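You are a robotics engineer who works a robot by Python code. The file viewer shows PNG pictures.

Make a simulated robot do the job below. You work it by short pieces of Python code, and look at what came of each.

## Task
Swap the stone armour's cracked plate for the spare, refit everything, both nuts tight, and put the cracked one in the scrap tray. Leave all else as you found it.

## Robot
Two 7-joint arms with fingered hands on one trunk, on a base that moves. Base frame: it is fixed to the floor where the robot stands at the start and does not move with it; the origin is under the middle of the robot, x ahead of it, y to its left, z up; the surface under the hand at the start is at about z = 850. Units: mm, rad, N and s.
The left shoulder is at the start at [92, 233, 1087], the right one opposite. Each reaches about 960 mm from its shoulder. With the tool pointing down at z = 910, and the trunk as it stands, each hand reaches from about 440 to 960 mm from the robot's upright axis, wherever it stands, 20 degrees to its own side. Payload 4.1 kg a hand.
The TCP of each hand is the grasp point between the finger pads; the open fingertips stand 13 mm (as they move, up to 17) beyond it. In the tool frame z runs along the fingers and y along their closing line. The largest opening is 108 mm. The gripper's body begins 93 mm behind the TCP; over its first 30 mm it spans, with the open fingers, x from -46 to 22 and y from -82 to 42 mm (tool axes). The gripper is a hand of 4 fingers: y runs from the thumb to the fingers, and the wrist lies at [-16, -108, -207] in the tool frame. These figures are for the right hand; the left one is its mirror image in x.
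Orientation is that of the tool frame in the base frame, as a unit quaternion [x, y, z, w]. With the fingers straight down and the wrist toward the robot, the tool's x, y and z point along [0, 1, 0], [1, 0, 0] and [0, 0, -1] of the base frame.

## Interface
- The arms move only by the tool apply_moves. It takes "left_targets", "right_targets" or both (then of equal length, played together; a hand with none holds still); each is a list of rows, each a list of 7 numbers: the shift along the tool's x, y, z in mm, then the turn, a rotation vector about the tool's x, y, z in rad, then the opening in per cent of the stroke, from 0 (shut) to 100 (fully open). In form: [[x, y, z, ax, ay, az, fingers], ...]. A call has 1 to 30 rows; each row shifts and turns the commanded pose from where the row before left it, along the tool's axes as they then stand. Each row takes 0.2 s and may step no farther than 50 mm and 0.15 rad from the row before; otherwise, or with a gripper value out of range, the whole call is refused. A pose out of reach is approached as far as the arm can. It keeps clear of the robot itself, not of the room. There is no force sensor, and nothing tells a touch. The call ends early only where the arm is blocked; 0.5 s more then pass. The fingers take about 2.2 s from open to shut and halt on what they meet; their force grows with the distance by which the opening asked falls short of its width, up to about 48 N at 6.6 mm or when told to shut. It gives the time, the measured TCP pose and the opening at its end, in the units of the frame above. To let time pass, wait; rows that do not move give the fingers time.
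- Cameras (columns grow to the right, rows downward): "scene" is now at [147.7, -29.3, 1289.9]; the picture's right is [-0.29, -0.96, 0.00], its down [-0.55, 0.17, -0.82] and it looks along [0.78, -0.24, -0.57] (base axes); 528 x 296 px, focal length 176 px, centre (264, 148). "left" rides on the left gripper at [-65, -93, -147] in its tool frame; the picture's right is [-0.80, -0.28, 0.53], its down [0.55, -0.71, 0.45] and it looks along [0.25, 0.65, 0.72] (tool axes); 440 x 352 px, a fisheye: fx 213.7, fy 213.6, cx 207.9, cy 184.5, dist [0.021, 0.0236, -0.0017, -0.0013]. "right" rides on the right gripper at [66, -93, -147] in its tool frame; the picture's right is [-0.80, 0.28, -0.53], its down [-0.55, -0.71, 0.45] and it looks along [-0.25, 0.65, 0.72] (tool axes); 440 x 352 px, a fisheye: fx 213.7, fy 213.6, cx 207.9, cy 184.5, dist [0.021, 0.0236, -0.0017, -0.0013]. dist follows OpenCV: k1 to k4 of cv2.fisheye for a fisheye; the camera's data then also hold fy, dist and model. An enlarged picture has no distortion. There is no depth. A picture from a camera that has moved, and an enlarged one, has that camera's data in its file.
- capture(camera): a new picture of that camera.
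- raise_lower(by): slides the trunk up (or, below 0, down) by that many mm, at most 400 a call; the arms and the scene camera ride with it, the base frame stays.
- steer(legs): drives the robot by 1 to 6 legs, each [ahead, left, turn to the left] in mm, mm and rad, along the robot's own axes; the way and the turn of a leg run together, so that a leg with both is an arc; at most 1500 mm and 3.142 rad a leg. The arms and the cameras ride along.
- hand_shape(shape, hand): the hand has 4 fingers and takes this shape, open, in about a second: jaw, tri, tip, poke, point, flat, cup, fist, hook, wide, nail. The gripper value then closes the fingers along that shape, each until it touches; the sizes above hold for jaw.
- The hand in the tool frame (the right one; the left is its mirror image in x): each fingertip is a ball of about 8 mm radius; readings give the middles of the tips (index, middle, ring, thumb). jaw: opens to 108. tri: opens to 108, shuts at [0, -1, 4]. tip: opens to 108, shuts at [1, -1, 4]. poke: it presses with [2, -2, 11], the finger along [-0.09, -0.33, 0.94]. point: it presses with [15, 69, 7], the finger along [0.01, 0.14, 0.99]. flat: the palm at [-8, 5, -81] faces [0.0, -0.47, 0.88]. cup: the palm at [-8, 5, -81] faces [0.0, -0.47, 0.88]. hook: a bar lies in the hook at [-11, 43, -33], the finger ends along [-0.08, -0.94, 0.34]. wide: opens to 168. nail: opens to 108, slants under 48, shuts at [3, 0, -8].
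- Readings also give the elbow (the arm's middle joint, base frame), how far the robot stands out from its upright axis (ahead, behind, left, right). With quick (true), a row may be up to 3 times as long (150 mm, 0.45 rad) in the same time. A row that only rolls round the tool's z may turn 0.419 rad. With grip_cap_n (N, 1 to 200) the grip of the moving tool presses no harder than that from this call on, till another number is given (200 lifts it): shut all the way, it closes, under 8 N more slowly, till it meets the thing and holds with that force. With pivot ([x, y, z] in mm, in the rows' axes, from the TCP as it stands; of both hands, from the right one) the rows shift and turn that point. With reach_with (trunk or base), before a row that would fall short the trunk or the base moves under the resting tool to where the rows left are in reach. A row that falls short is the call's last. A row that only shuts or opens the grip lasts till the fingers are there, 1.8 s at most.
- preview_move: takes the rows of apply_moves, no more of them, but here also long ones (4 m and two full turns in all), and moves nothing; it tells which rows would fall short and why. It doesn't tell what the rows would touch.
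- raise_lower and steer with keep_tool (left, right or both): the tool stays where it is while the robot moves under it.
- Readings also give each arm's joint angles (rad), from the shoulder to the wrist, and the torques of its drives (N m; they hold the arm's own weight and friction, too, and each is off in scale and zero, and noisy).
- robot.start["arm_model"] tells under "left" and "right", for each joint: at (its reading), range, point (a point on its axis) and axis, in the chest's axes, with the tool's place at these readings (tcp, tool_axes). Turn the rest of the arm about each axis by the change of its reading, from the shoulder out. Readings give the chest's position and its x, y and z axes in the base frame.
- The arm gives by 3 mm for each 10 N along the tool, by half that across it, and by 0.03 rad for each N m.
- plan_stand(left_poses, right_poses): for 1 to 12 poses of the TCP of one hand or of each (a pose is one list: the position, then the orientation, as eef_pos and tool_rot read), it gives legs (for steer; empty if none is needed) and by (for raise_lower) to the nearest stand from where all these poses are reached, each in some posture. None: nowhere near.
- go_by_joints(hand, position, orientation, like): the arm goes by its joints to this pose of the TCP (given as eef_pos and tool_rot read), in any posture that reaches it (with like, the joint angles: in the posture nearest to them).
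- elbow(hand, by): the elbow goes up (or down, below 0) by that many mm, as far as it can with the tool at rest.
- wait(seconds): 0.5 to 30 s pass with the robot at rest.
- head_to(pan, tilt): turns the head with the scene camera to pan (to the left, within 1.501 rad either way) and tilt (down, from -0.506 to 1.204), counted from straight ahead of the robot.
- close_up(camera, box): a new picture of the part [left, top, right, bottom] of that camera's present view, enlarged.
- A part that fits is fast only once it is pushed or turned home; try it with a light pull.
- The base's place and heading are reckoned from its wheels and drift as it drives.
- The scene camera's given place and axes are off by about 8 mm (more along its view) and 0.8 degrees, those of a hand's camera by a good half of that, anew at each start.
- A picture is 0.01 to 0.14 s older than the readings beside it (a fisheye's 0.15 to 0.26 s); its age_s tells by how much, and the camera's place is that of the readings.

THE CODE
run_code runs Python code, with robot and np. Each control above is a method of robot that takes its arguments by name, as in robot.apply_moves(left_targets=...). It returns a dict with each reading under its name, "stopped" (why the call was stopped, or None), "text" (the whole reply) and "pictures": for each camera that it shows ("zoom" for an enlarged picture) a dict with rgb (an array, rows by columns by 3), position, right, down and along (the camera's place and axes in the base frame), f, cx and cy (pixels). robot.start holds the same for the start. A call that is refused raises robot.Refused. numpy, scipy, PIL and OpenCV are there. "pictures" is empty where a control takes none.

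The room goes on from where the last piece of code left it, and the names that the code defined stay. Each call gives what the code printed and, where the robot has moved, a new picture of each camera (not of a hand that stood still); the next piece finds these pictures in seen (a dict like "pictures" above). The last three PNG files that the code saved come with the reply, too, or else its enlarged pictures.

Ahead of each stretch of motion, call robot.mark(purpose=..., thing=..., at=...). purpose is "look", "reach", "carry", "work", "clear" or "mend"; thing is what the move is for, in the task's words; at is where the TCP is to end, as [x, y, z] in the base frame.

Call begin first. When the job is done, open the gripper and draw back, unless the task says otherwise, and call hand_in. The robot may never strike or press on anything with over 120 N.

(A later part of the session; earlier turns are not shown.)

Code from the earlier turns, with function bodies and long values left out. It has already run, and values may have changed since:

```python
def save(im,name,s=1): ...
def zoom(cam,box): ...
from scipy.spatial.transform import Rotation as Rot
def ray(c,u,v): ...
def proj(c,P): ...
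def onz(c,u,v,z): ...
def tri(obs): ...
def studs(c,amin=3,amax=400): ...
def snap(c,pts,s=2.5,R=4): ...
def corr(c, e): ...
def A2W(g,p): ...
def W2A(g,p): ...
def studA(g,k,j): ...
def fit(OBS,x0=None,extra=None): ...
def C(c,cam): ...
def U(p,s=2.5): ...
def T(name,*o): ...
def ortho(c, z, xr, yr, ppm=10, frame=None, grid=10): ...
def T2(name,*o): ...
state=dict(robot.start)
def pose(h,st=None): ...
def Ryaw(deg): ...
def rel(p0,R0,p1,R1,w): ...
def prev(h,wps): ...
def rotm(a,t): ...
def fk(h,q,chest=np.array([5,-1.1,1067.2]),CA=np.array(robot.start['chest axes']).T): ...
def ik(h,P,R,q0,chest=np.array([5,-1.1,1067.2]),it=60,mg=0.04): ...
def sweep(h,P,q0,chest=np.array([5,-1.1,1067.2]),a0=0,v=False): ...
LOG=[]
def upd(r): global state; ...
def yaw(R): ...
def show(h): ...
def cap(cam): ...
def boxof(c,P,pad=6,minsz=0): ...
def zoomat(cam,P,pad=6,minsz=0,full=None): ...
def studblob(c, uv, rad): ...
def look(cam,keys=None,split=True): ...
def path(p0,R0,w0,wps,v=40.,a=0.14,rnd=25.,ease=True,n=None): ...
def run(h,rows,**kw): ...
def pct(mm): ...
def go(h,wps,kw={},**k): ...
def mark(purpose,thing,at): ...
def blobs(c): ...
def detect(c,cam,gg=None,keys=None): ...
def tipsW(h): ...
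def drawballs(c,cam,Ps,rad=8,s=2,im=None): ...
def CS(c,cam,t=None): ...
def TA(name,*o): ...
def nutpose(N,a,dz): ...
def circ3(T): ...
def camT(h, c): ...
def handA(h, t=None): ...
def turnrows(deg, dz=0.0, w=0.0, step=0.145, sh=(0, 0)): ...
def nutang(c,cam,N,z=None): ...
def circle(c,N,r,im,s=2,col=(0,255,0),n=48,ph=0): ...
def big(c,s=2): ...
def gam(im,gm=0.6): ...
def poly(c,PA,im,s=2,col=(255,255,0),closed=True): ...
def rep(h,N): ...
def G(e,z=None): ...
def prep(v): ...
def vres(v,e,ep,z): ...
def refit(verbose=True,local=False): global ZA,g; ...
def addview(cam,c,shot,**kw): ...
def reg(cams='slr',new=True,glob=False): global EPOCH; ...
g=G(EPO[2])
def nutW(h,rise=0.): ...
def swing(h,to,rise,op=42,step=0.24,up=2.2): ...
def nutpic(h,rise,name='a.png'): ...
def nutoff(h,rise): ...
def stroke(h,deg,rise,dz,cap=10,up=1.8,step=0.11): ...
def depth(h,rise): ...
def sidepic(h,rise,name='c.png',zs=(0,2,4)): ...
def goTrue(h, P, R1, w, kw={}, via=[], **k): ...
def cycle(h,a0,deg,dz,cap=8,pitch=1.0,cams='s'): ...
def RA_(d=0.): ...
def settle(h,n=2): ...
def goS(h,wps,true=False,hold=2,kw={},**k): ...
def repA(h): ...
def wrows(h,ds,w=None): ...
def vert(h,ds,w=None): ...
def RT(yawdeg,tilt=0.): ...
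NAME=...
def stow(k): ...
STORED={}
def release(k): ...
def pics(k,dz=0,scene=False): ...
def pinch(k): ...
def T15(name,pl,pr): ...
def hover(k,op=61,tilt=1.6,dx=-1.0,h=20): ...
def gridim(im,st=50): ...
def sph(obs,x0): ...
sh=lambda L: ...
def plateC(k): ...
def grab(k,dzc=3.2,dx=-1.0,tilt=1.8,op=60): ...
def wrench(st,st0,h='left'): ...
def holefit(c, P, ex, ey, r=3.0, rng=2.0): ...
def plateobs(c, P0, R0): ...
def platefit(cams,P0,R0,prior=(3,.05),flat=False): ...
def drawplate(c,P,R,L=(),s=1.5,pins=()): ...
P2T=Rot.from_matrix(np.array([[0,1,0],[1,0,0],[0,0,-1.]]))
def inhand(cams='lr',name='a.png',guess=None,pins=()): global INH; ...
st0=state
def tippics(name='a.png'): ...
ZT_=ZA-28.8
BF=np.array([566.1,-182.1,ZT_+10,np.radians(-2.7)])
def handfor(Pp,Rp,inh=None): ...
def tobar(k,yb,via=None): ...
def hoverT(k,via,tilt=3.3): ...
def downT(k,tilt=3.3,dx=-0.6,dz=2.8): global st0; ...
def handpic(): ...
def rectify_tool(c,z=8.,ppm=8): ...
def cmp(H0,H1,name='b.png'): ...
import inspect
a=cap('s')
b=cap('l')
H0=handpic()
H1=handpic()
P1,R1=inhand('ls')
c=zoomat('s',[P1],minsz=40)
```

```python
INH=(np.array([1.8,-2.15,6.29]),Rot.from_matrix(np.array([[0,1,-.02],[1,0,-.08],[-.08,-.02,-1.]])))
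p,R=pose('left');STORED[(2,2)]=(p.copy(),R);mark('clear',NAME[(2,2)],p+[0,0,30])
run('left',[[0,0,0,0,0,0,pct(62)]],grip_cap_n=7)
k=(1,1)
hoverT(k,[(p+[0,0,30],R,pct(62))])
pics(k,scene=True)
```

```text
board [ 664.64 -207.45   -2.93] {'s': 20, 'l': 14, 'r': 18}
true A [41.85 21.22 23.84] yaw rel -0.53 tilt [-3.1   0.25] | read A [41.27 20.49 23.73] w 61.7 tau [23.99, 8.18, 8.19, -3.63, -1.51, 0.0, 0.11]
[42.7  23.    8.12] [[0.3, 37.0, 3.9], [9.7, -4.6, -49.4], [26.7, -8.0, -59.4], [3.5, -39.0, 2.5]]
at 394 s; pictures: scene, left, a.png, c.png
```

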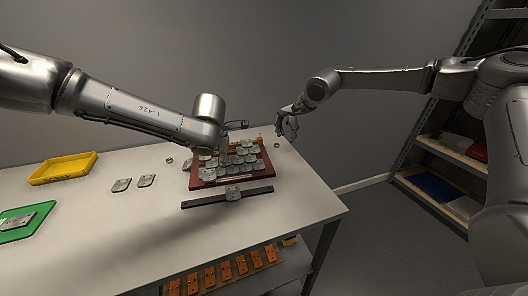

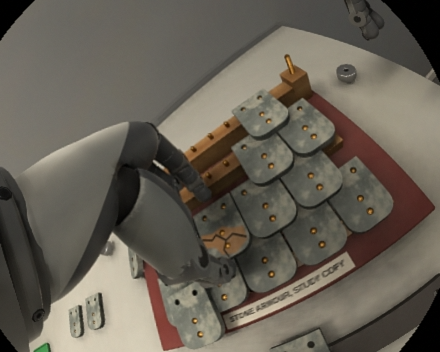

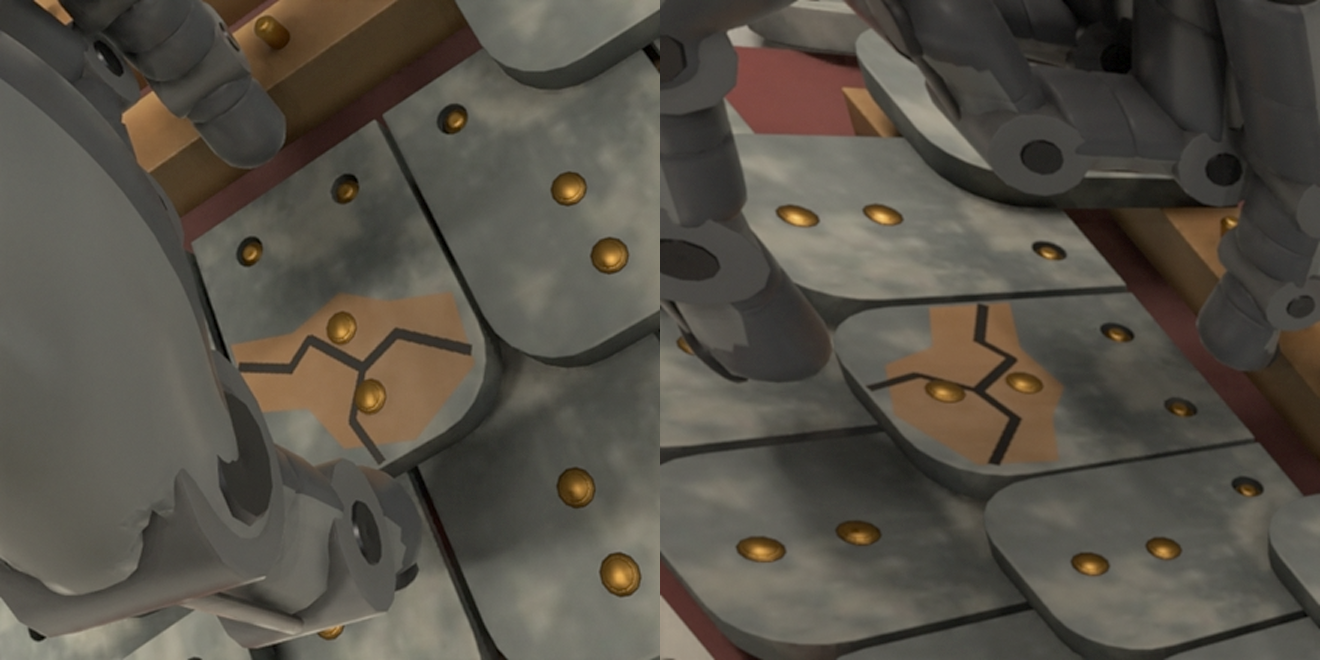

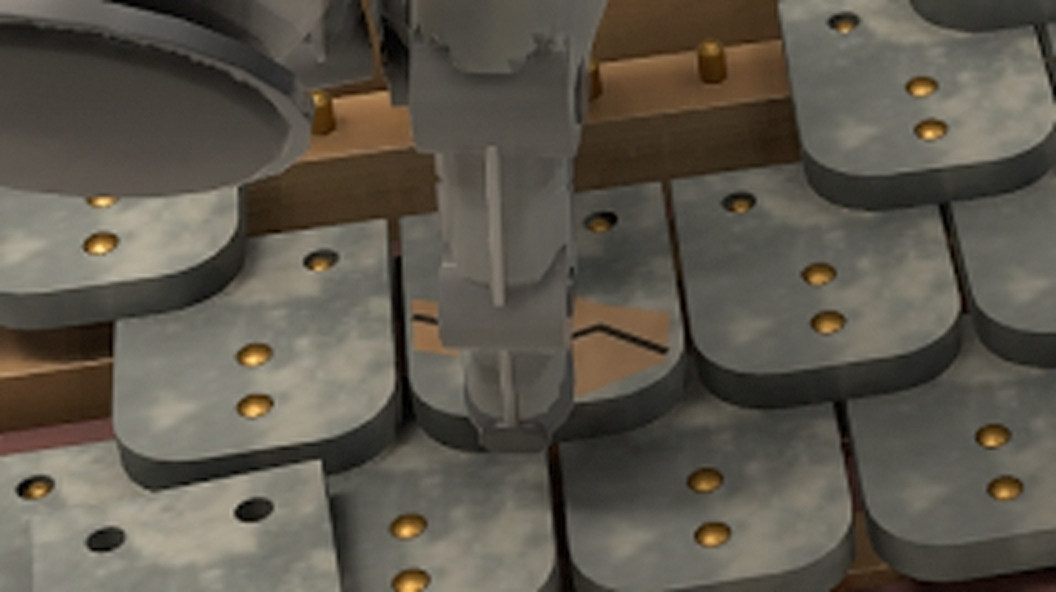

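```python
off=downT(k)
tippics('b.png');pics(k)
```

```text
board [ 664.43 -207.39   -2.93] {'s': 18, 'l': 14, 'r': 18}
true A [44.58 20.23 12.93] yaw rel 0.09 tilt [-3.08  0.24] | read A [43.43 19.54 13.73] w 61.8 tau [23.35, 7.7, 7.79, -3.92, -1.35, -0.06, 0.06]
[ 1.88 -2.77  4.81] [[0.3, 37.0, 3.9], [9.7, -4.6, -49.4], [26.7, -8.0, -59.4], [3.5, -39.0, 2.5]] (0, array([ 0.7,  0.1, -1.4]), 0.97)
at 396 s; pictures: scene, left, b.png, a.png
```

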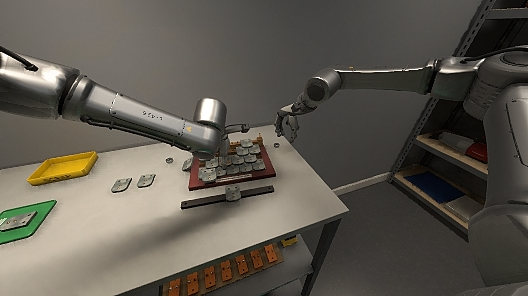

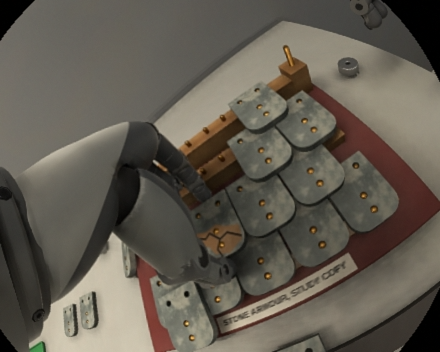

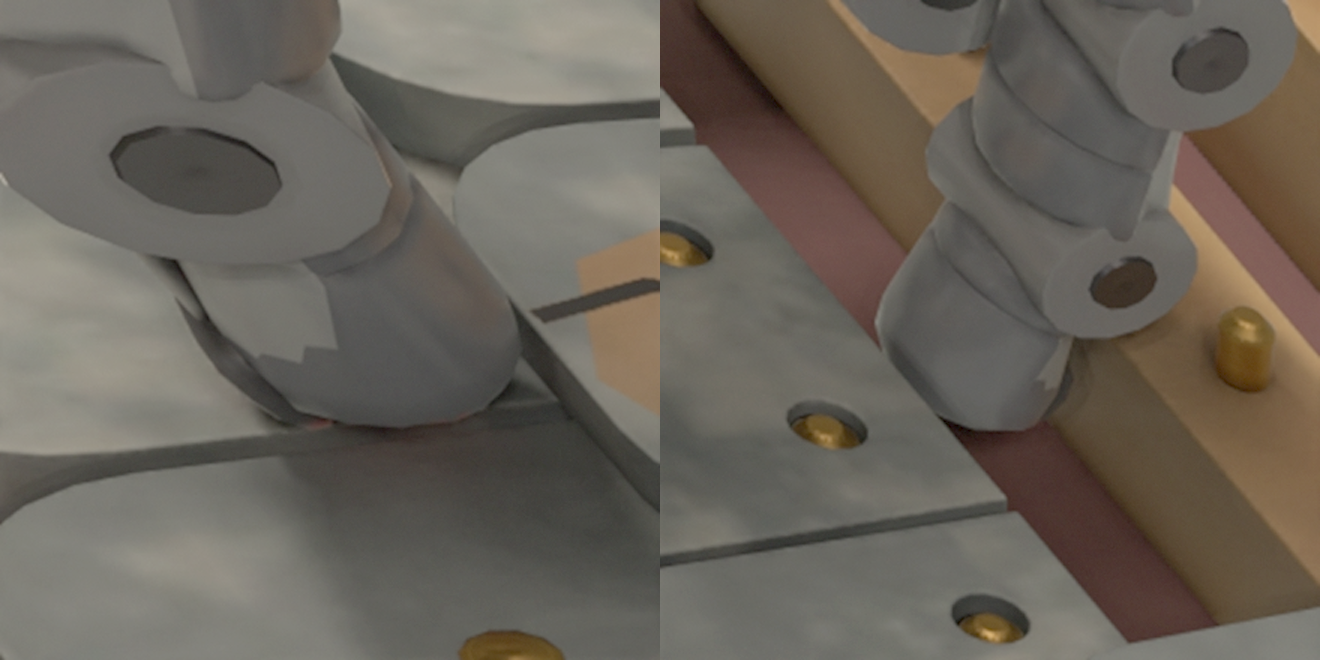

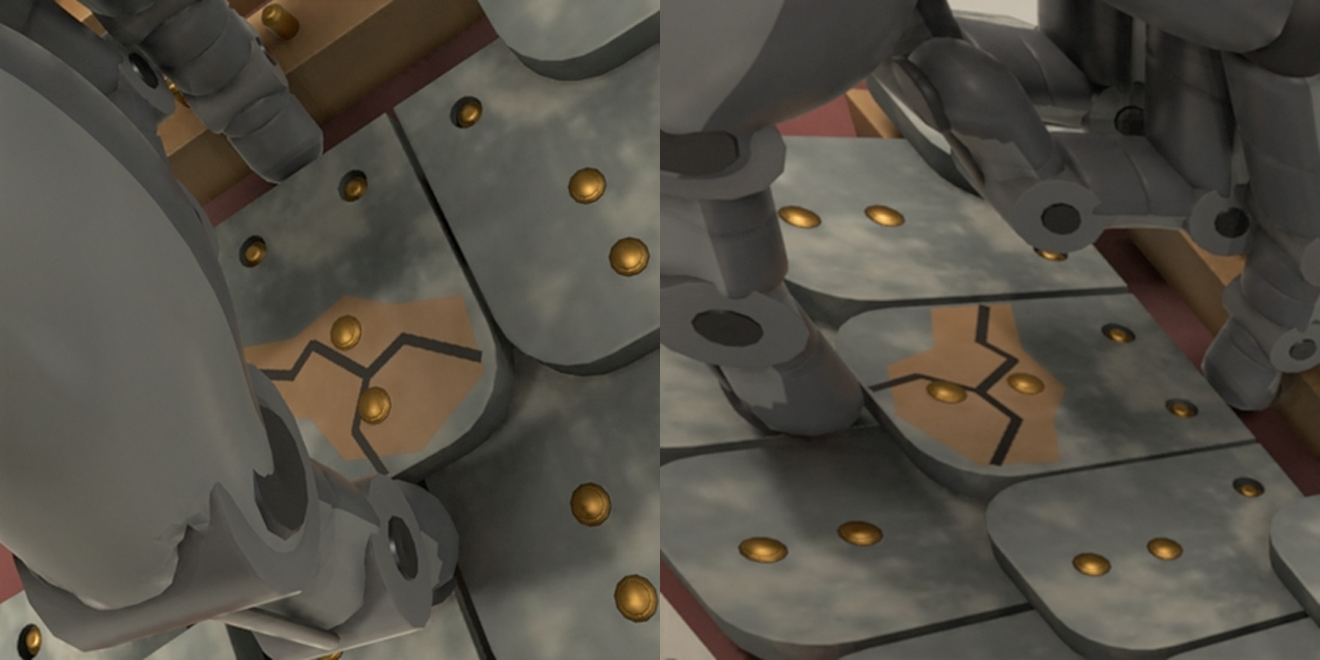

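```python
import linecache
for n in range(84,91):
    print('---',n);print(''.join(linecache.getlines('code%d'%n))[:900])
for s in LOG[-16:]:print(s['time'],W2A(g,np.array(s['left_eef_pos'])),s['left_width'],s['left_joint torques'][:4],s['left_fingertips'][0],s['left_fingertips'][3])
```

```text
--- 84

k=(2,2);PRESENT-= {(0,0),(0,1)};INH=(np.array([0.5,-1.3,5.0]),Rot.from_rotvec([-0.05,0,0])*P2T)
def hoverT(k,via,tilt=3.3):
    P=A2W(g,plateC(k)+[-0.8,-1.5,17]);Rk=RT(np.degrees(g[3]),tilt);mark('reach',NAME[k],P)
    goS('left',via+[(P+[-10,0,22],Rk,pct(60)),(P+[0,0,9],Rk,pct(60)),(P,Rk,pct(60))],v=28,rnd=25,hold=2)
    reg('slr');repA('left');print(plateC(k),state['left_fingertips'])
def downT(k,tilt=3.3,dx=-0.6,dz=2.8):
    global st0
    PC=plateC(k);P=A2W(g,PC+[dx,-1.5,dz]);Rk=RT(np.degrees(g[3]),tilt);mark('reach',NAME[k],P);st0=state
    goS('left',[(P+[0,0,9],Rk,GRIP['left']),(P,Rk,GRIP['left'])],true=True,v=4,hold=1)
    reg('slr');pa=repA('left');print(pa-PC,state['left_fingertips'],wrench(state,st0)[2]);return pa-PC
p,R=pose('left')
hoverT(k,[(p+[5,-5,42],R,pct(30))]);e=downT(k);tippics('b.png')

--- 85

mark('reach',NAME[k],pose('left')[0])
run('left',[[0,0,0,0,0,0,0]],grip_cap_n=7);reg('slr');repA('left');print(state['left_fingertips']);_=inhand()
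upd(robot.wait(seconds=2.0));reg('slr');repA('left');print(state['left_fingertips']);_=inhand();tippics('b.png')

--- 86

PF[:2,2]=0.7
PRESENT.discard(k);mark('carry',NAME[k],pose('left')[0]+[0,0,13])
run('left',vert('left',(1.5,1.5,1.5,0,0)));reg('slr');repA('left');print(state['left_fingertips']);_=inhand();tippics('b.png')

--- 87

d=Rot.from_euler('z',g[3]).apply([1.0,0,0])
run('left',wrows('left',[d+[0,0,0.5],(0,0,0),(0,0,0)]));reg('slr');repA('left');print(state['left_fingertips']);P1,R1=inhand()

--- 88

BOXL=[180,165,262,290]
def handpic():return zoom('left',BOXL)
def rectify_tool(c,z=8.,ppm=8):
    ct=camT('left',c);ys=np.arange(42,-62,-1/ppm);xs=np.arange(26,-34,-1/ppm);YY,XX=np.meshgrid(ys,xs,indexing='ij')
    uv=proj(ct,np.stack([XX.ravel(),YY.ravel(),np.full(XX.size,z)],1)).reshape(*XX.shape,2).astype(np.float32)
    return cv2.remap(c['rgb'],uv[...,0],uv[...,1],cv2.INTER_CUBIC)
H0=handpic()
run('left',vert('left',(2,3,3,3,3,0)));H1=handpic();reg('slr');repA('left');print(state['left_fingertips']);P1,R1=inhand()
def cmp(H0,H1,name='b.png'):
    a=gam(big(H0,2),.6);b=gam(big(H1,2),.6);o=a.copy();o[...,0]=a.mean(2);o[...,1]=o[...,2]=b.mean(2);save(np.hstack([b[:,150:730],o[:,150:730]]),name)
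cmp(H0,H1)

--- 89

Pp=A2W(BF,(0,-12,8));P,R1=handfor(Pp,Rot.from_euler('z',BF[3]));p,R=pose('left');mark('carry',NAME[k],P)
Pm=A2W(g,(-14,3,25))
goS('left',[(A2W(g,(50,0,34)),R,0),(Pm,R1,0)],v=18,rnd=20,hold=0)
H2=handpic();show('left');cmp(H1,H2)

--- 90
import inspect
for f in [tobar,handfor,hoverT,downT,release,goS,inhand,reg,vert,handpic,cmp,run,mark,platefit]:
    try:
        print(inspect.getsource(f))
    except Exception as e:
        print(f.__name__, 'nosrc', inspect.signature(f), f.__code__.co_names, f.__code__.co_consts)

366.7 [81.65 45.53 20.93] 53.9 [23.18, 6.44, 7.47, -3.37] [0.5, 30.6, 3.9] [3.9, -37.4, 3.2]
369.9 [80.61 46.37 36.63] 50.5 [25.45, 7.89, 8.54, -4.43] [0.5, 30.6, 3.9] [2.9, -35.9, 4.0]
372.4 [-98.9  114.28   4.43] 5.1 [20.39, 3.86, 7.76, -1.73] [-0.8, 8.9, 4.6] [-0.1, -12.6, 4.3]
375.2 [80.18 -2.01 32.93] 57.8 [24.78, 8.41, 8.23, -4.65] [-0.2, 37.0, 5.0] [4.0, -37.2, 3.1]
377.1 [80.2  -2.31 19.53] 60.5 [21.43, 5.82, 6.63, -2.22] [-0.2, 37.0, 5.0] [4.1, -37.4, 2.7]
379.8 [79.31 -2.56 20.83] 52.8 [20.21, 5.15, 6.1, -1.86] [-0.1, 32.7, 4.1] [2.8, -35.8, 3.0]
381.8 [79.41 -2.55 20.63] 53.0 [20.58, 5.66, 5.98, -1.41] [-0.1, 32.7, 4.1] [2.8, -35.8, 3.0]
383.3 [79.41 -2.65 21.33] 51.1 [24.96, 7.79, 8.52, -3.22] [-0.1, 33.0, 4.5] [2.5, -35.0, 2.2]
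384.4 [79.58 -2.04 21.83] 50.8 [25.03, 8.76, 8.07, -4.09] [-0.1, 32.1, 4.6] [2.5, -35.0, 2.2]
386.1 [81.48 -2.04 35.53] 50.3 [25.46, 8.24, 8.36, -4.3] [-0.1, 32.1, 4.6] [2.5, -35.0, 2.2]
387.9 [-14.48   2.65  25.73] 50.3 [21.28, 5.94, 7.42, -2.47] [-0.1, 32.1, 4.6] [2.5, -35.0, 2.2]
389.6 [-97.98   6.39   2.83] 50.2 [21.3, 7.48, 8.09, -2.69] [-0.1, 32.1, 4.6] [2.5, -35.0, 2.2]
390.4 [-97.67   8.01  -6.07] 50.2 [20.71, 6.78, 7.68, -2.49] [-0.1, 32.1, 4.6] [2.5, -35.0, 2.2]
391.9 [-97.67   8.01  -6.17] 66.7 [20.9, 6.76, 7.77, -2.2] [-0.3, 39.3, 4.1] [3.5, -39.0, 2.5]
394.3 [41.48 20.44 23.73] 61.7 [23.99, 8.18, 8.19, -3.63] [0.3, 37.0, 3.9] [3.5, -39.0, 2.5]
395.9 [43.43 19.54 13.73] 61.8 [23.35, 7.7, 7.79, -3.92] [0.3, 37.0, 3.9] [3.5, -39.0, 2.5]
at 396 s; pictures: none, as the robot has not moved
```

```python
RZ=lambda d:Rot.from_euler('z',g[3]).apply(d)
mark('reach',NAME[k],A2W(g,plateC(k)+[0,-2,3.3]))
run('left',wrows('left',[RZ([-1.4,0.5,-0.3]),RZ([-0.2,0,-1.7])])+[[0,0,0,0,0,0,0]],grip_cap_n=7)
upd(robot.wait(seconds=1.5));reg('slr');pa=repA('left');print(pa-plateC(k),state['left_fingertips'],wrench(state,st0)[2])
INH=(np.array([0.5,-1.3,5.0]),Rot.from_rotvec([-0.05,0,0])*P2T)
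_=inhand();tippics('b.png')
```

```text
board [ 664.51 -207.4    -2.91] {'s': 18, 'l': 14, 'r': 18}
true A [43.19 22.81 11.14] yaw rel 0.08 tilt [-3.33  0.28] | read A [42.13 21.96 11.03] w 53.4 tau [21.46, 6.3, 6.68, -2.37, -0.93, -0.01, 0.02]
[ 0.49 -0.19  3.02] [[-0.1, 33.0, 4.6], [8.9, -2.6, -62.6], [27.0, -4.7, -71.3], [2.3, -35.8, 3.4]] (0, array([-0.7,  0.2, -4.5]), 0.85)
plate in tool [-0.73 -1.6   2.76] rot [-3.49 -0.92  0.39] front/back edge z 4.47 1.06 | A [41.44 22.09  8.47] roll,pitch,yaw [-0.81 -0.15 -0.29] rms 0.14 [2, 2]
at 400 s; pictures: scene, left, a.png, b.png
```

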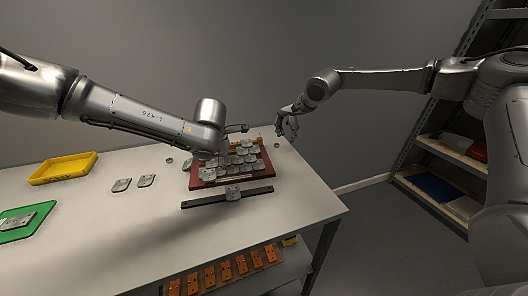

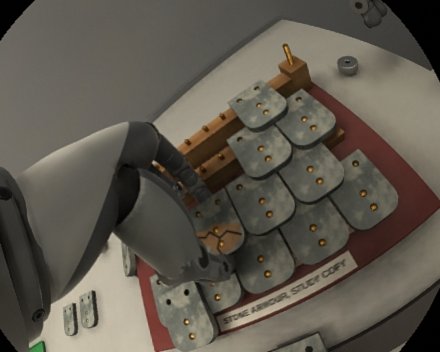

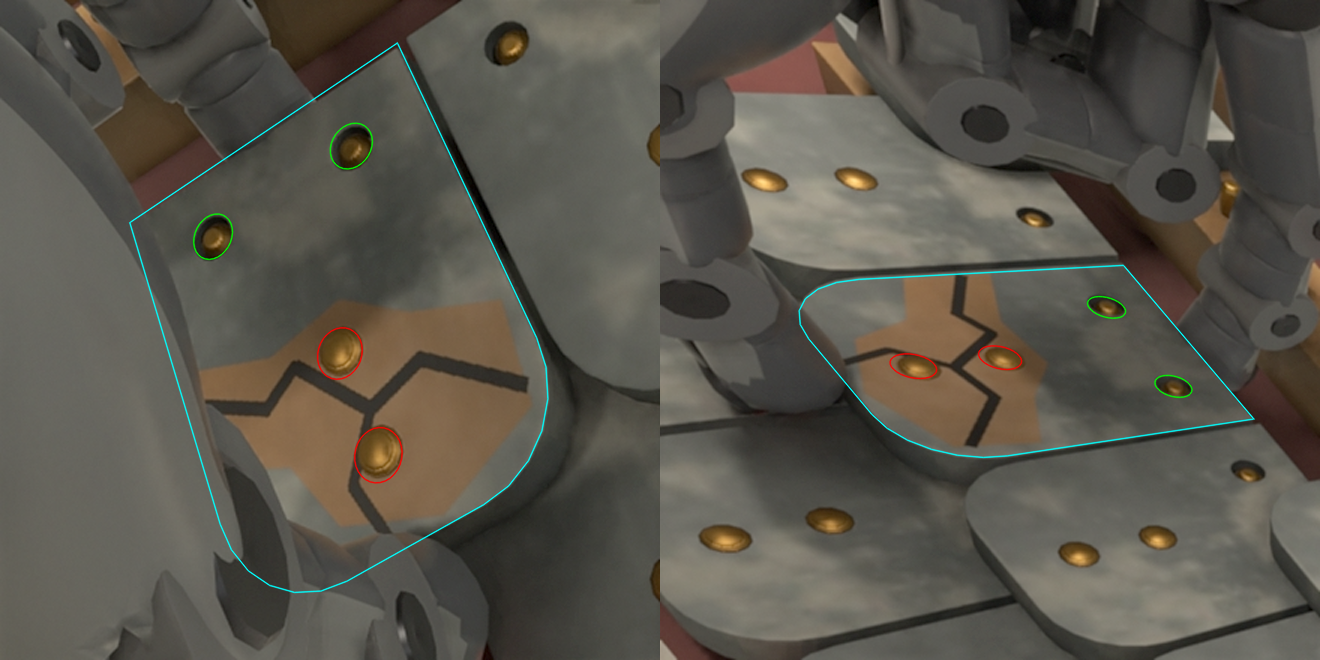

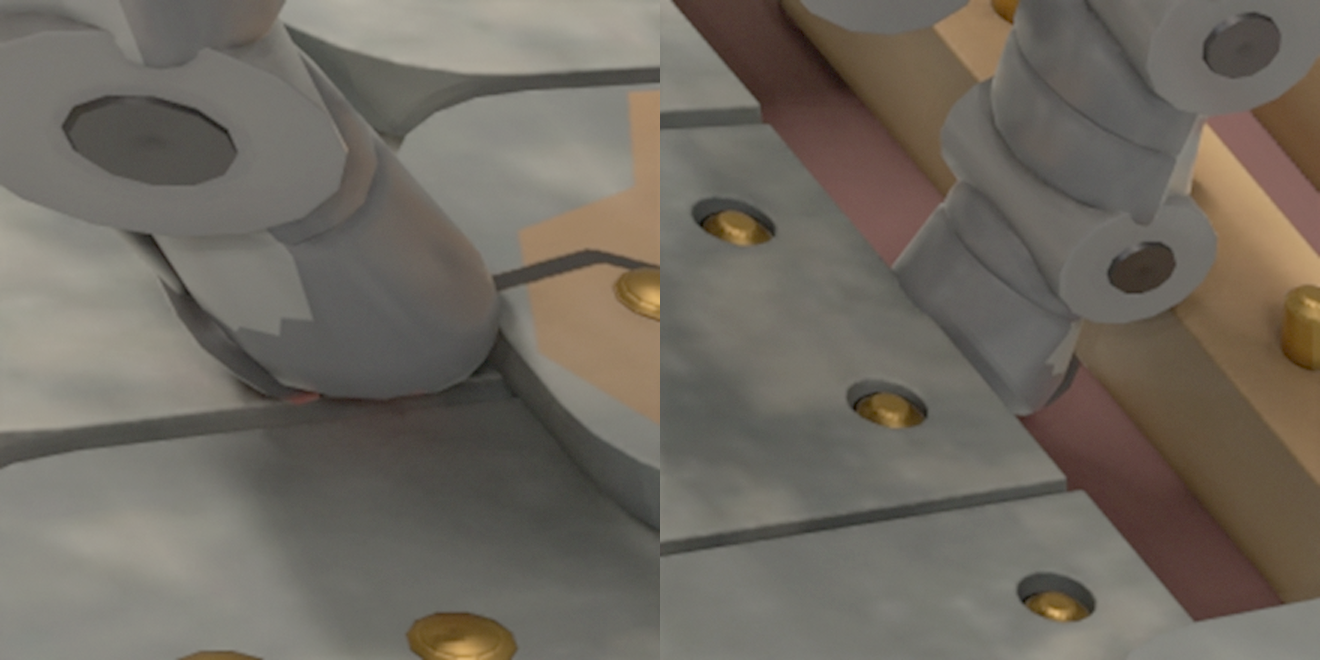

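```python
mark('carry',NAME[k],pose('left')[0]+[0,0,16])
run('left',wrows('left',[(0,0,1.5),RZ([0.3,0.2,1.5]),RZ([0.5,0.3,1.5]),(0,0,0),(0,0,0)]));reg('slr');pa=repA('left');print(pa-plateC(k),state['left_fingertips'],wrench(state,st0)[2]);_=inhand();H0=handpic()
```

```text
board [ 664.64 -207.52   -2.91] {'s': 18, 'l': 14, 'r': 18}
true A [43.28 22.99 15.91] yaw rel -0.13 tilt [-3.07  0.16] | read A [42.28 22.29 14.83] w 52.7 tau [24.55, 8.3, 8.48, -3.74, -1.56, 0.01, 0.11]
[ 0.58 -0.01  7.79] [[-0.1, 31.7, 3.6], [8.9, -2.6, -62.6], [27.0, -4.7, -71.3], [3.3, -34.6, 2.3]] (0, array([-0.3,  0. ,  0.9]), 0.16)
plate in tool [-0.93 -1.15  5.13] rot [-2.79  0.52  0.44] front/back edge z 6.5 3.77 | A [41.85 22.06 10.85] roll,pitch,yaw [ 0.51  0.28 -0.58] rms 0.12 [2, 2]
at 401 s; pictures: scene, a.png
```

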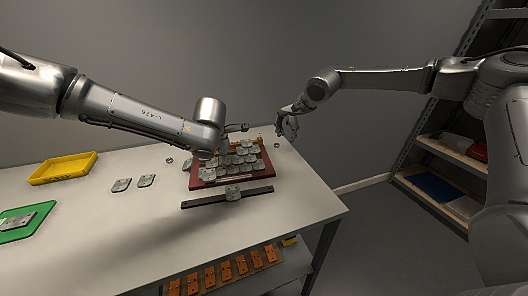

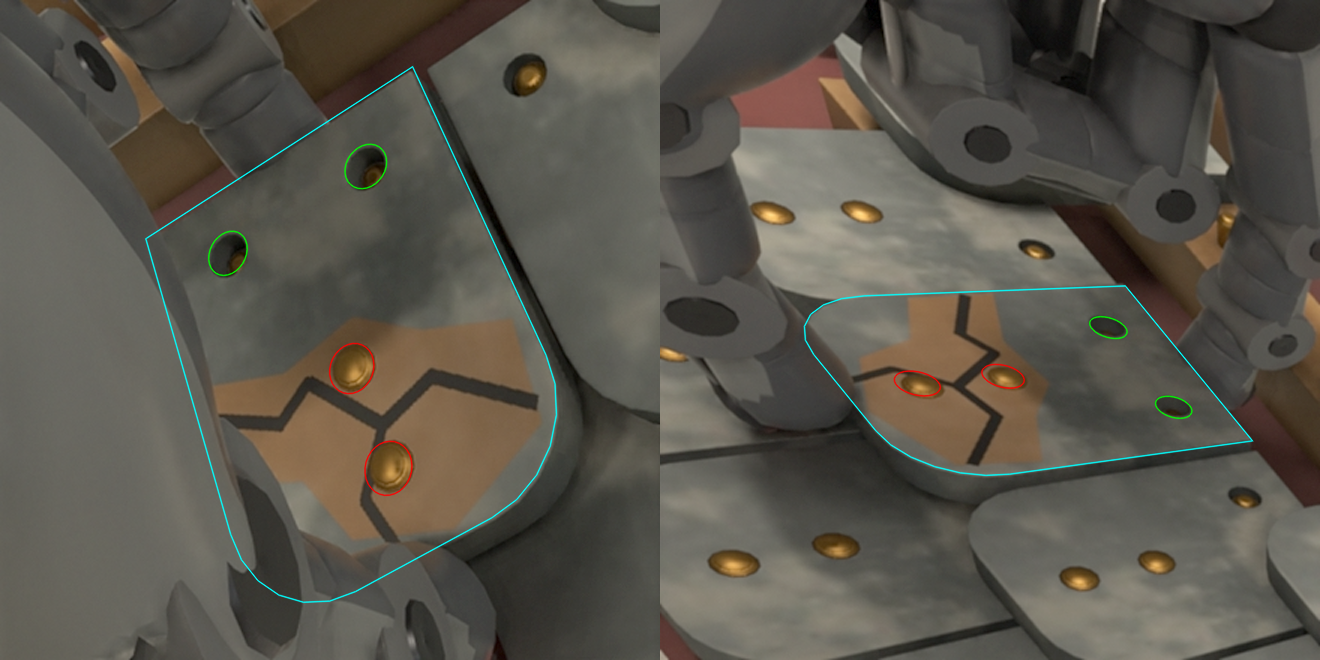

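```python
run('left',wrows('left',[RZ([0.3,0.3,2]),(0,0,3),(0,0,4),(0,0,4),(0,0,3),(0,0,0)]));H1=handpic();reg('slr');repA('left');print(state['left_fingertips']);P1,R1=inhand();cmp(H0,H1)
W0=np.array([0,0,0,0.])
ct=CS(zoomat('s',[[780,270,850],[920,440,885],[780,440,850],[920,270,885]],pad=4),'s')
cs_=CS(zoomat('s',[[638,362,858]],minsz=56),'s')
save(np.vstack([gam(big(ct,2),.8),gam(big(cs_,2),.8)]),'c.png')
```

```text
board [ 664.62 -207.86   -2.95] {'s': 20, 'l': 14, 'r': 20}
true A [42.75 21.92 30.92] yaw rel -0.04 tilt [-3.01  0.18] | read A [42.13 21.36 31.83] w 52.4 tau [23.83, 7.67, 8.25, -4.15, -1.51, -0.01, 0.07]
[[-0.1, 31.7, 3.6], [8.9, -2.6, -62.6], [27.0, -4.7, -71.3], [3.3, -34.6, 2.3]]
plate in tool [ 0.27 -0.24  3.93] rot [-3.14  0.66 -0.35] front/back edge z 5.47 2.4 | A [42.31 22.19 27.01] roll,pitch,yaw [ 0.69 -0.13  0.29] rms 0.09 [2, 2]
at 403 s; pictures: scene, left, a.png, b.png, c.png
```

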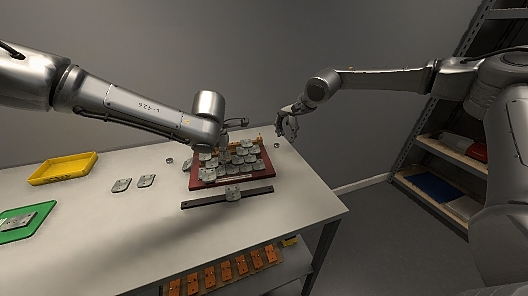

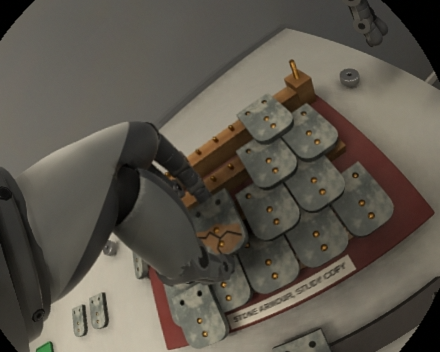

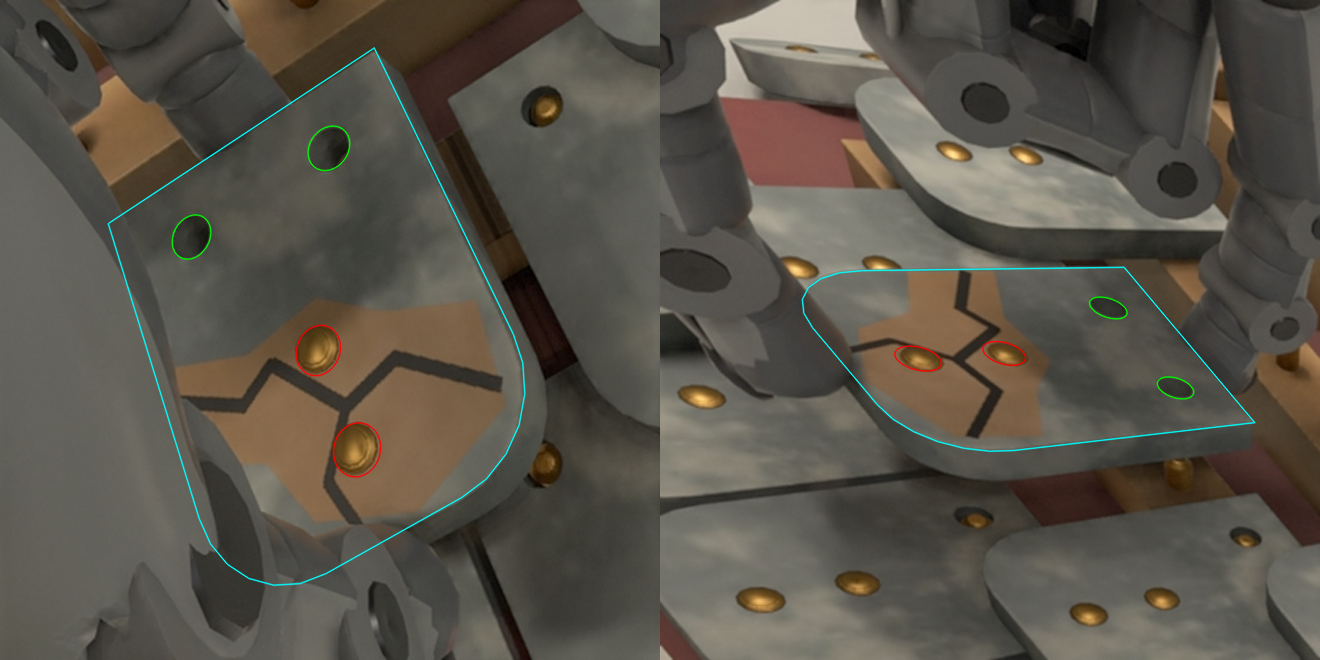

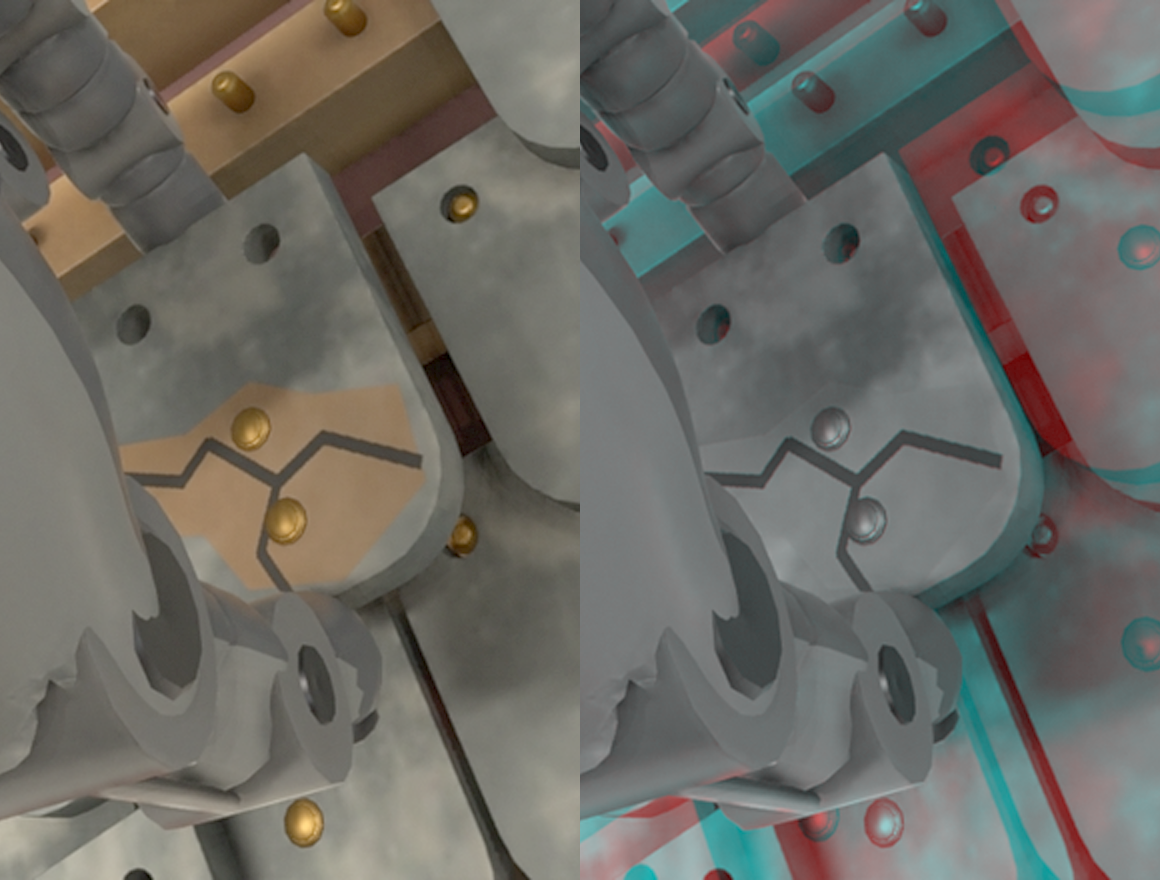

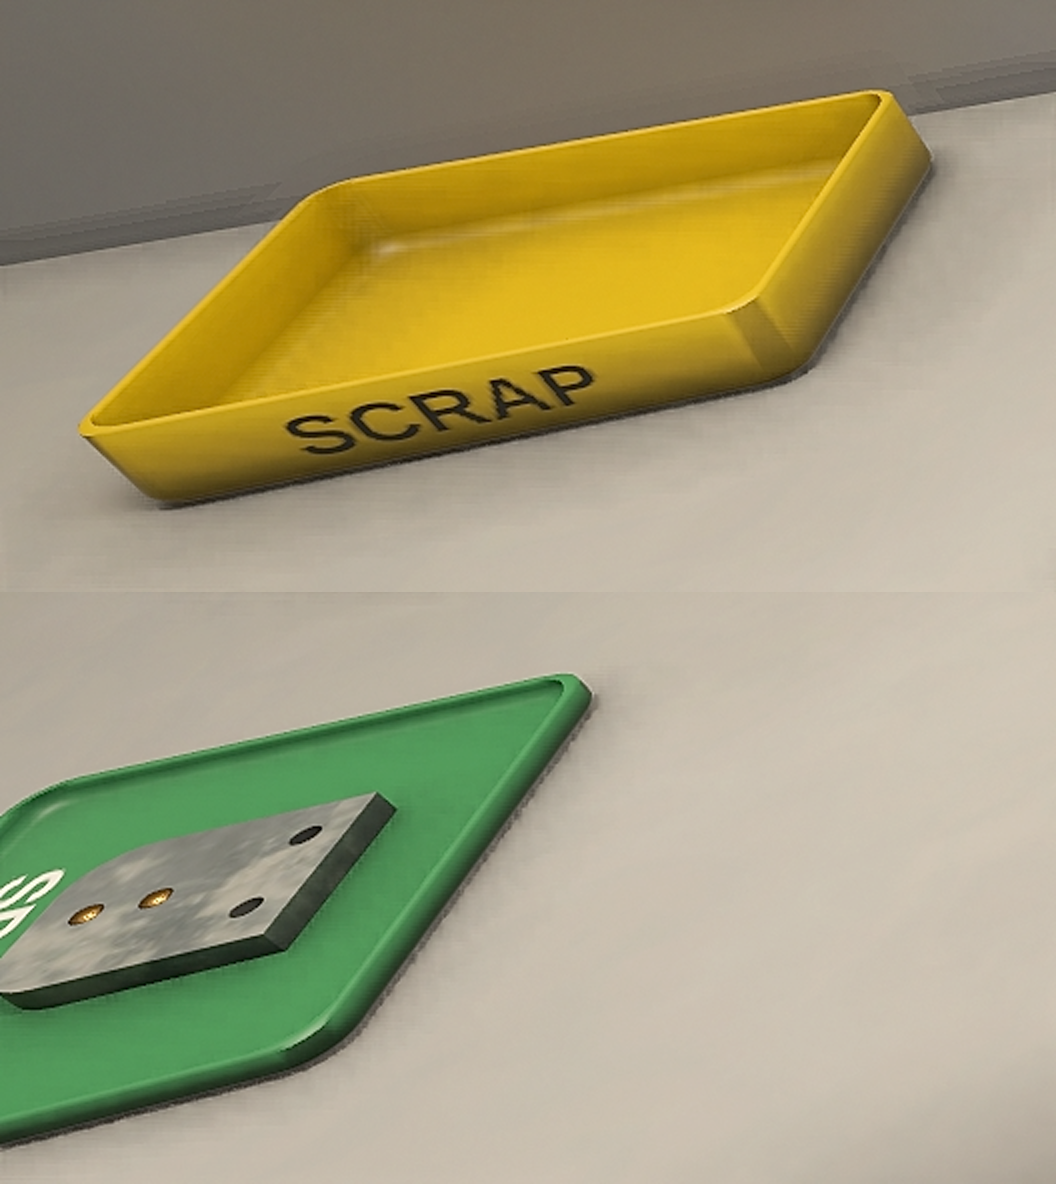

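```python
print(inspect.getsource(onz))
for z in (872,876,880):print(z,[onz(ct,np.array(q)/2,z)[:2].round(0) for q in [(78,433),(757,307),(892,88),(322,182)]])
print([onz(ct,np.array(q)/2,ZT_+2)[:2].round(0) for q in [(150,505),(803,374),(934,157)]])
Psp,Rsp,O,rms=platefit([cs_],np.array([639,364,ZT_+10]),Rot.from_euler('z',-86.4,degrees=True),flat=True);print(Psp,Rsp.as_euler('xyz',degrees=True),rms,[len(L) for c,L in O])
save(drawplate(cs_,Psp,Rsp,O[0][1],s=2),'a.png')
save(ortho(ct,878,(760,940),(250,460),ppm=4,frame=np.zeros(4),grid=20),'b.png')
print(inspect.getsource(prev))
```

```text
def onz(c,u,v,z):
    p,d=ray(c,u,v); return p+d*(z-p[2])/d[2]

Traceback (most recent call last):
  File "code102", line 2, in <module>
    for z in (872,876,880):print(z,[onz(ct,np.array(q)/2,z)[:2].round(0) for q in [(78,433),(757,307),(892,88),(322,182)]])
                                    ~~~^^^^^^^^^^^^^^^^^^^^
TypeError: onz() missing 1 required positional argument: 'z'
at 403 s; pictures: none, as the robot has not moved
```

```python
for z in (872,876,880):print(z,[onz(ct,q[0]/2,q[1]/2,z)[:2].round(0) for q in [(78,433),(757,307),(892,88),(322,182)]])
print([onz(ct,q[0]/2,q[1]/2,ZT_+2)[:2].round(0) for q in [(150,505),(803,374),(934,157)]])
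Psp,Rsp,O,rms=platefit([cs_],np.array([639,364,ZT_+10]),Rot.from_euler('z',-86.4,degrees=True),flat=True);print(Psp,Rsp.as_euler('xyz',degrees=True),rms,[len(L) for c,L in O])
save(drawplate(cs_,Psp,Rsp,O[0][1],s=2),'a.png')
save(ortho(ct,876,(760,940),(250,460),ppm=4,frame=np.zeros(4),grid=20),'b.png')
```

```text
872 [array([802., 443.]), array([811., 292.]), array([930., 306.]), array([920., 455.])]
876 [array([796., 437.]), array([805., 287.]), array([923., 301.]), array([913., 449.])]
880 [array([790., 431.]), array([799., 283.]), array([916., 296.]), array([906., 443.])]
[array([792., 435.]), array([804., 287.]), array([917., 298.])]
numpy/_core/fromnumeric.py:3860: RuntimeWarning: Mean of empty slice.
  return _methods._mean(a, axis=axis, dtype=dtype,
numpy/_core/_methods.py:144: RuntimeWarning: invalid value encountered in scalar divide
  ret = ret.dtype.type(ret / rcount)
[639.   364.   858.57] [  0.    0.  -86.4] nan [0]
at 403 s; pictures: a.png, b.png
```

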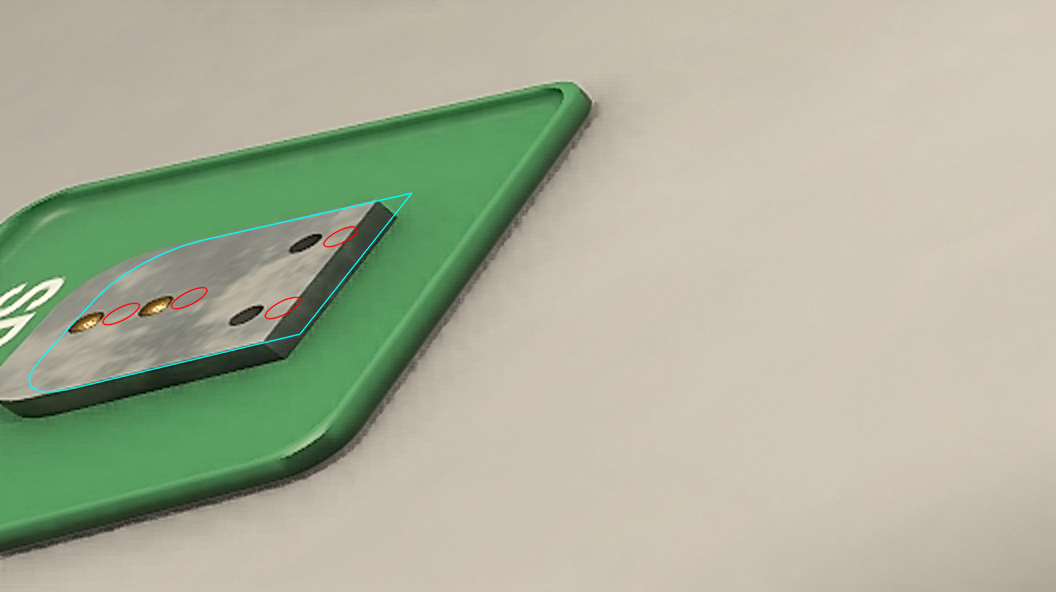

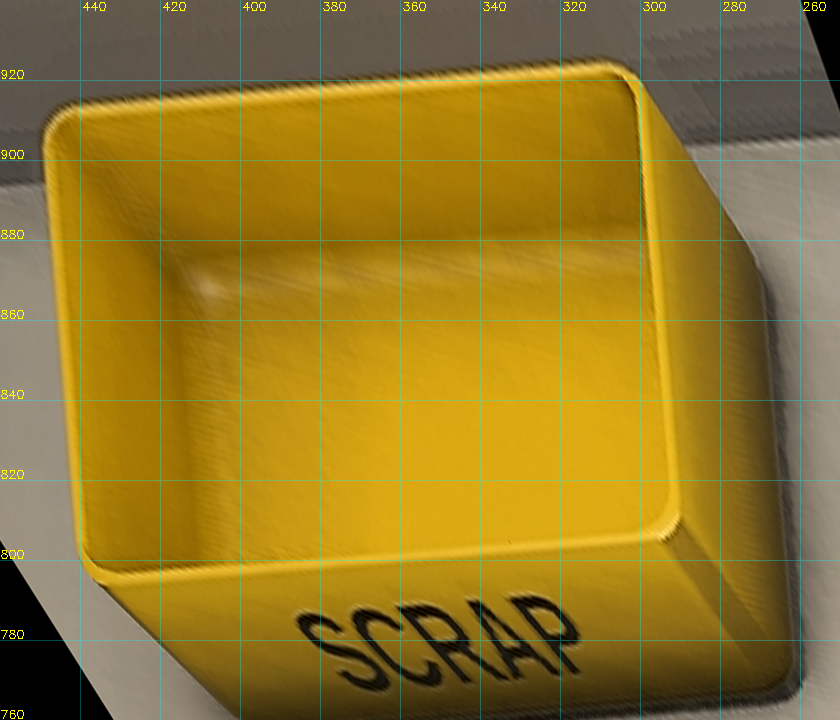

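```python
Psp,Rsp,O,rms=platefit([cs_],np.array([638.5,371,ZT_+10]),Rot.from_euler('z',-86.4,degrees=True),flat=True);print(Psp,Rsp.as_euler('xyz',degrees=True),rms,[len(L) for c,L in O])
for yw in (-45,-40,50,60):
    r=prev('left',[((700,0,915),RT(0,3)),((800,250,912),RT(yw*.8,3)),((854,365,905),RT(yw,3)),((854,365,862),RT(yw,3)),((854,365,920),RT(yw,3)),((750,365,920),RT((yw-86)/2,3)),((638,371,900),RT(-86,3)),((638,371,860),RT(-86,3))])
    print(yw,r['text'][:600])
```

```text
[638.77 370.6  858.57] [ -0.    -0.   -86.12] 0.17946809895440477 [4]
-45 left hand would fall short: row 3, 4, 5, 6 (row 3: the arm is stretched; short by 30.0 mm and 0.035 rad; another posture of the arm reaches the last pose; with reach_with the robot looks for a place from which the rows are in reach)
left fingertips at the last pose, as now bent (base frame): [[637.0, 340.0, 853.0], [644.0, 372.0, 922.0], [662.0, 375.0, 930.0], [635.0, 407.0, 859.0]]
-40 left hand would fall short: row 3, 4, 5 (row 3: the arm is stretched; short by 21.0 mm and 0.017 rad; another posture of the arm reaches the last pose; with reach_with the robot looks for a place from which the rows are in reach)
left fingertips at the last pose, as now bent (base frame): [[637.0, 340.0, 853.0], [644.0, 372.0, 922.0], [662.0, 375.0, 930.0], [635.0, 407.0, 859.0]]
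50 every row is in reach
left fingertips at the last pose, as now bent (base frame): [[637.0, 340.0, 853.0], [644.0, 372.0, 922.0], [662.0, 375.0, 930.0], [635.0, 407.0, 859.0]]
60 every row is in reach
left fingertips at the last pose, as now bent (base frame): [[637.0, 340.0, 853.0], [644.0, 372.0, 922.0], [662.0, 375.0, 930.0], [635.0, 407.0, 859.0]]
at 403 s; pictures: scene
```

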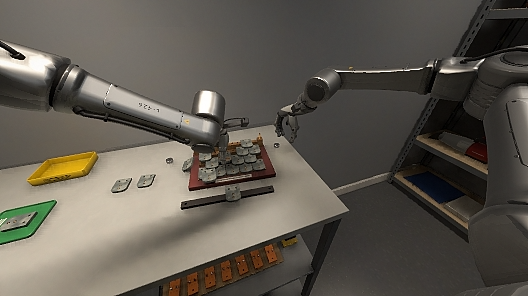

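```python
p,R=pose('left');Rt=RT(55,3.1);Pt=np.array([854,365,900.]);mark('carry',NAME[k],[854,365,864])
goS('left',[(A2W(g,(36,26,41)),R,0),(A2W(g,(25,150,39)),R,0),((740,100,900),RT(18,3.1),0),((815,270,906),RT(46,3.1),0),(Pt,Rt,0)],v=26,rnd=40,hold=1)
show('left');H2=handpic();cmp(H1,H2)
ct=CS(zoomat('s',[[780,270,850],[920,440,885],[780,440,850],[920,270,885]],pad=4),'s');save(gam(big(ct,2),.8),'a.png');save(cap('l'),'c.png',2)
```

```text
left t 409.0 [852.6 367.  899.2] A [158.14 583.77  21.83] yaw 55.31 z [ -1.94  -2.75 -57.2 ] w 1.7
   tips [[-2.1, 3.4, 4.2], [9.1, -4.3, -51.2], [27.1, -7.8, -59.8], [-1.4, -10.8, 2.4]] 
   q [1.728, 0.993, -2.101, 1.082, 1.56, -1.019, 1.464] tau [26.86, 5.02, 6.37, -5.3, -1.58, 0.19, 0.09]
at 409 s; pictures: scene, left, b.png, a.png, c.png
```

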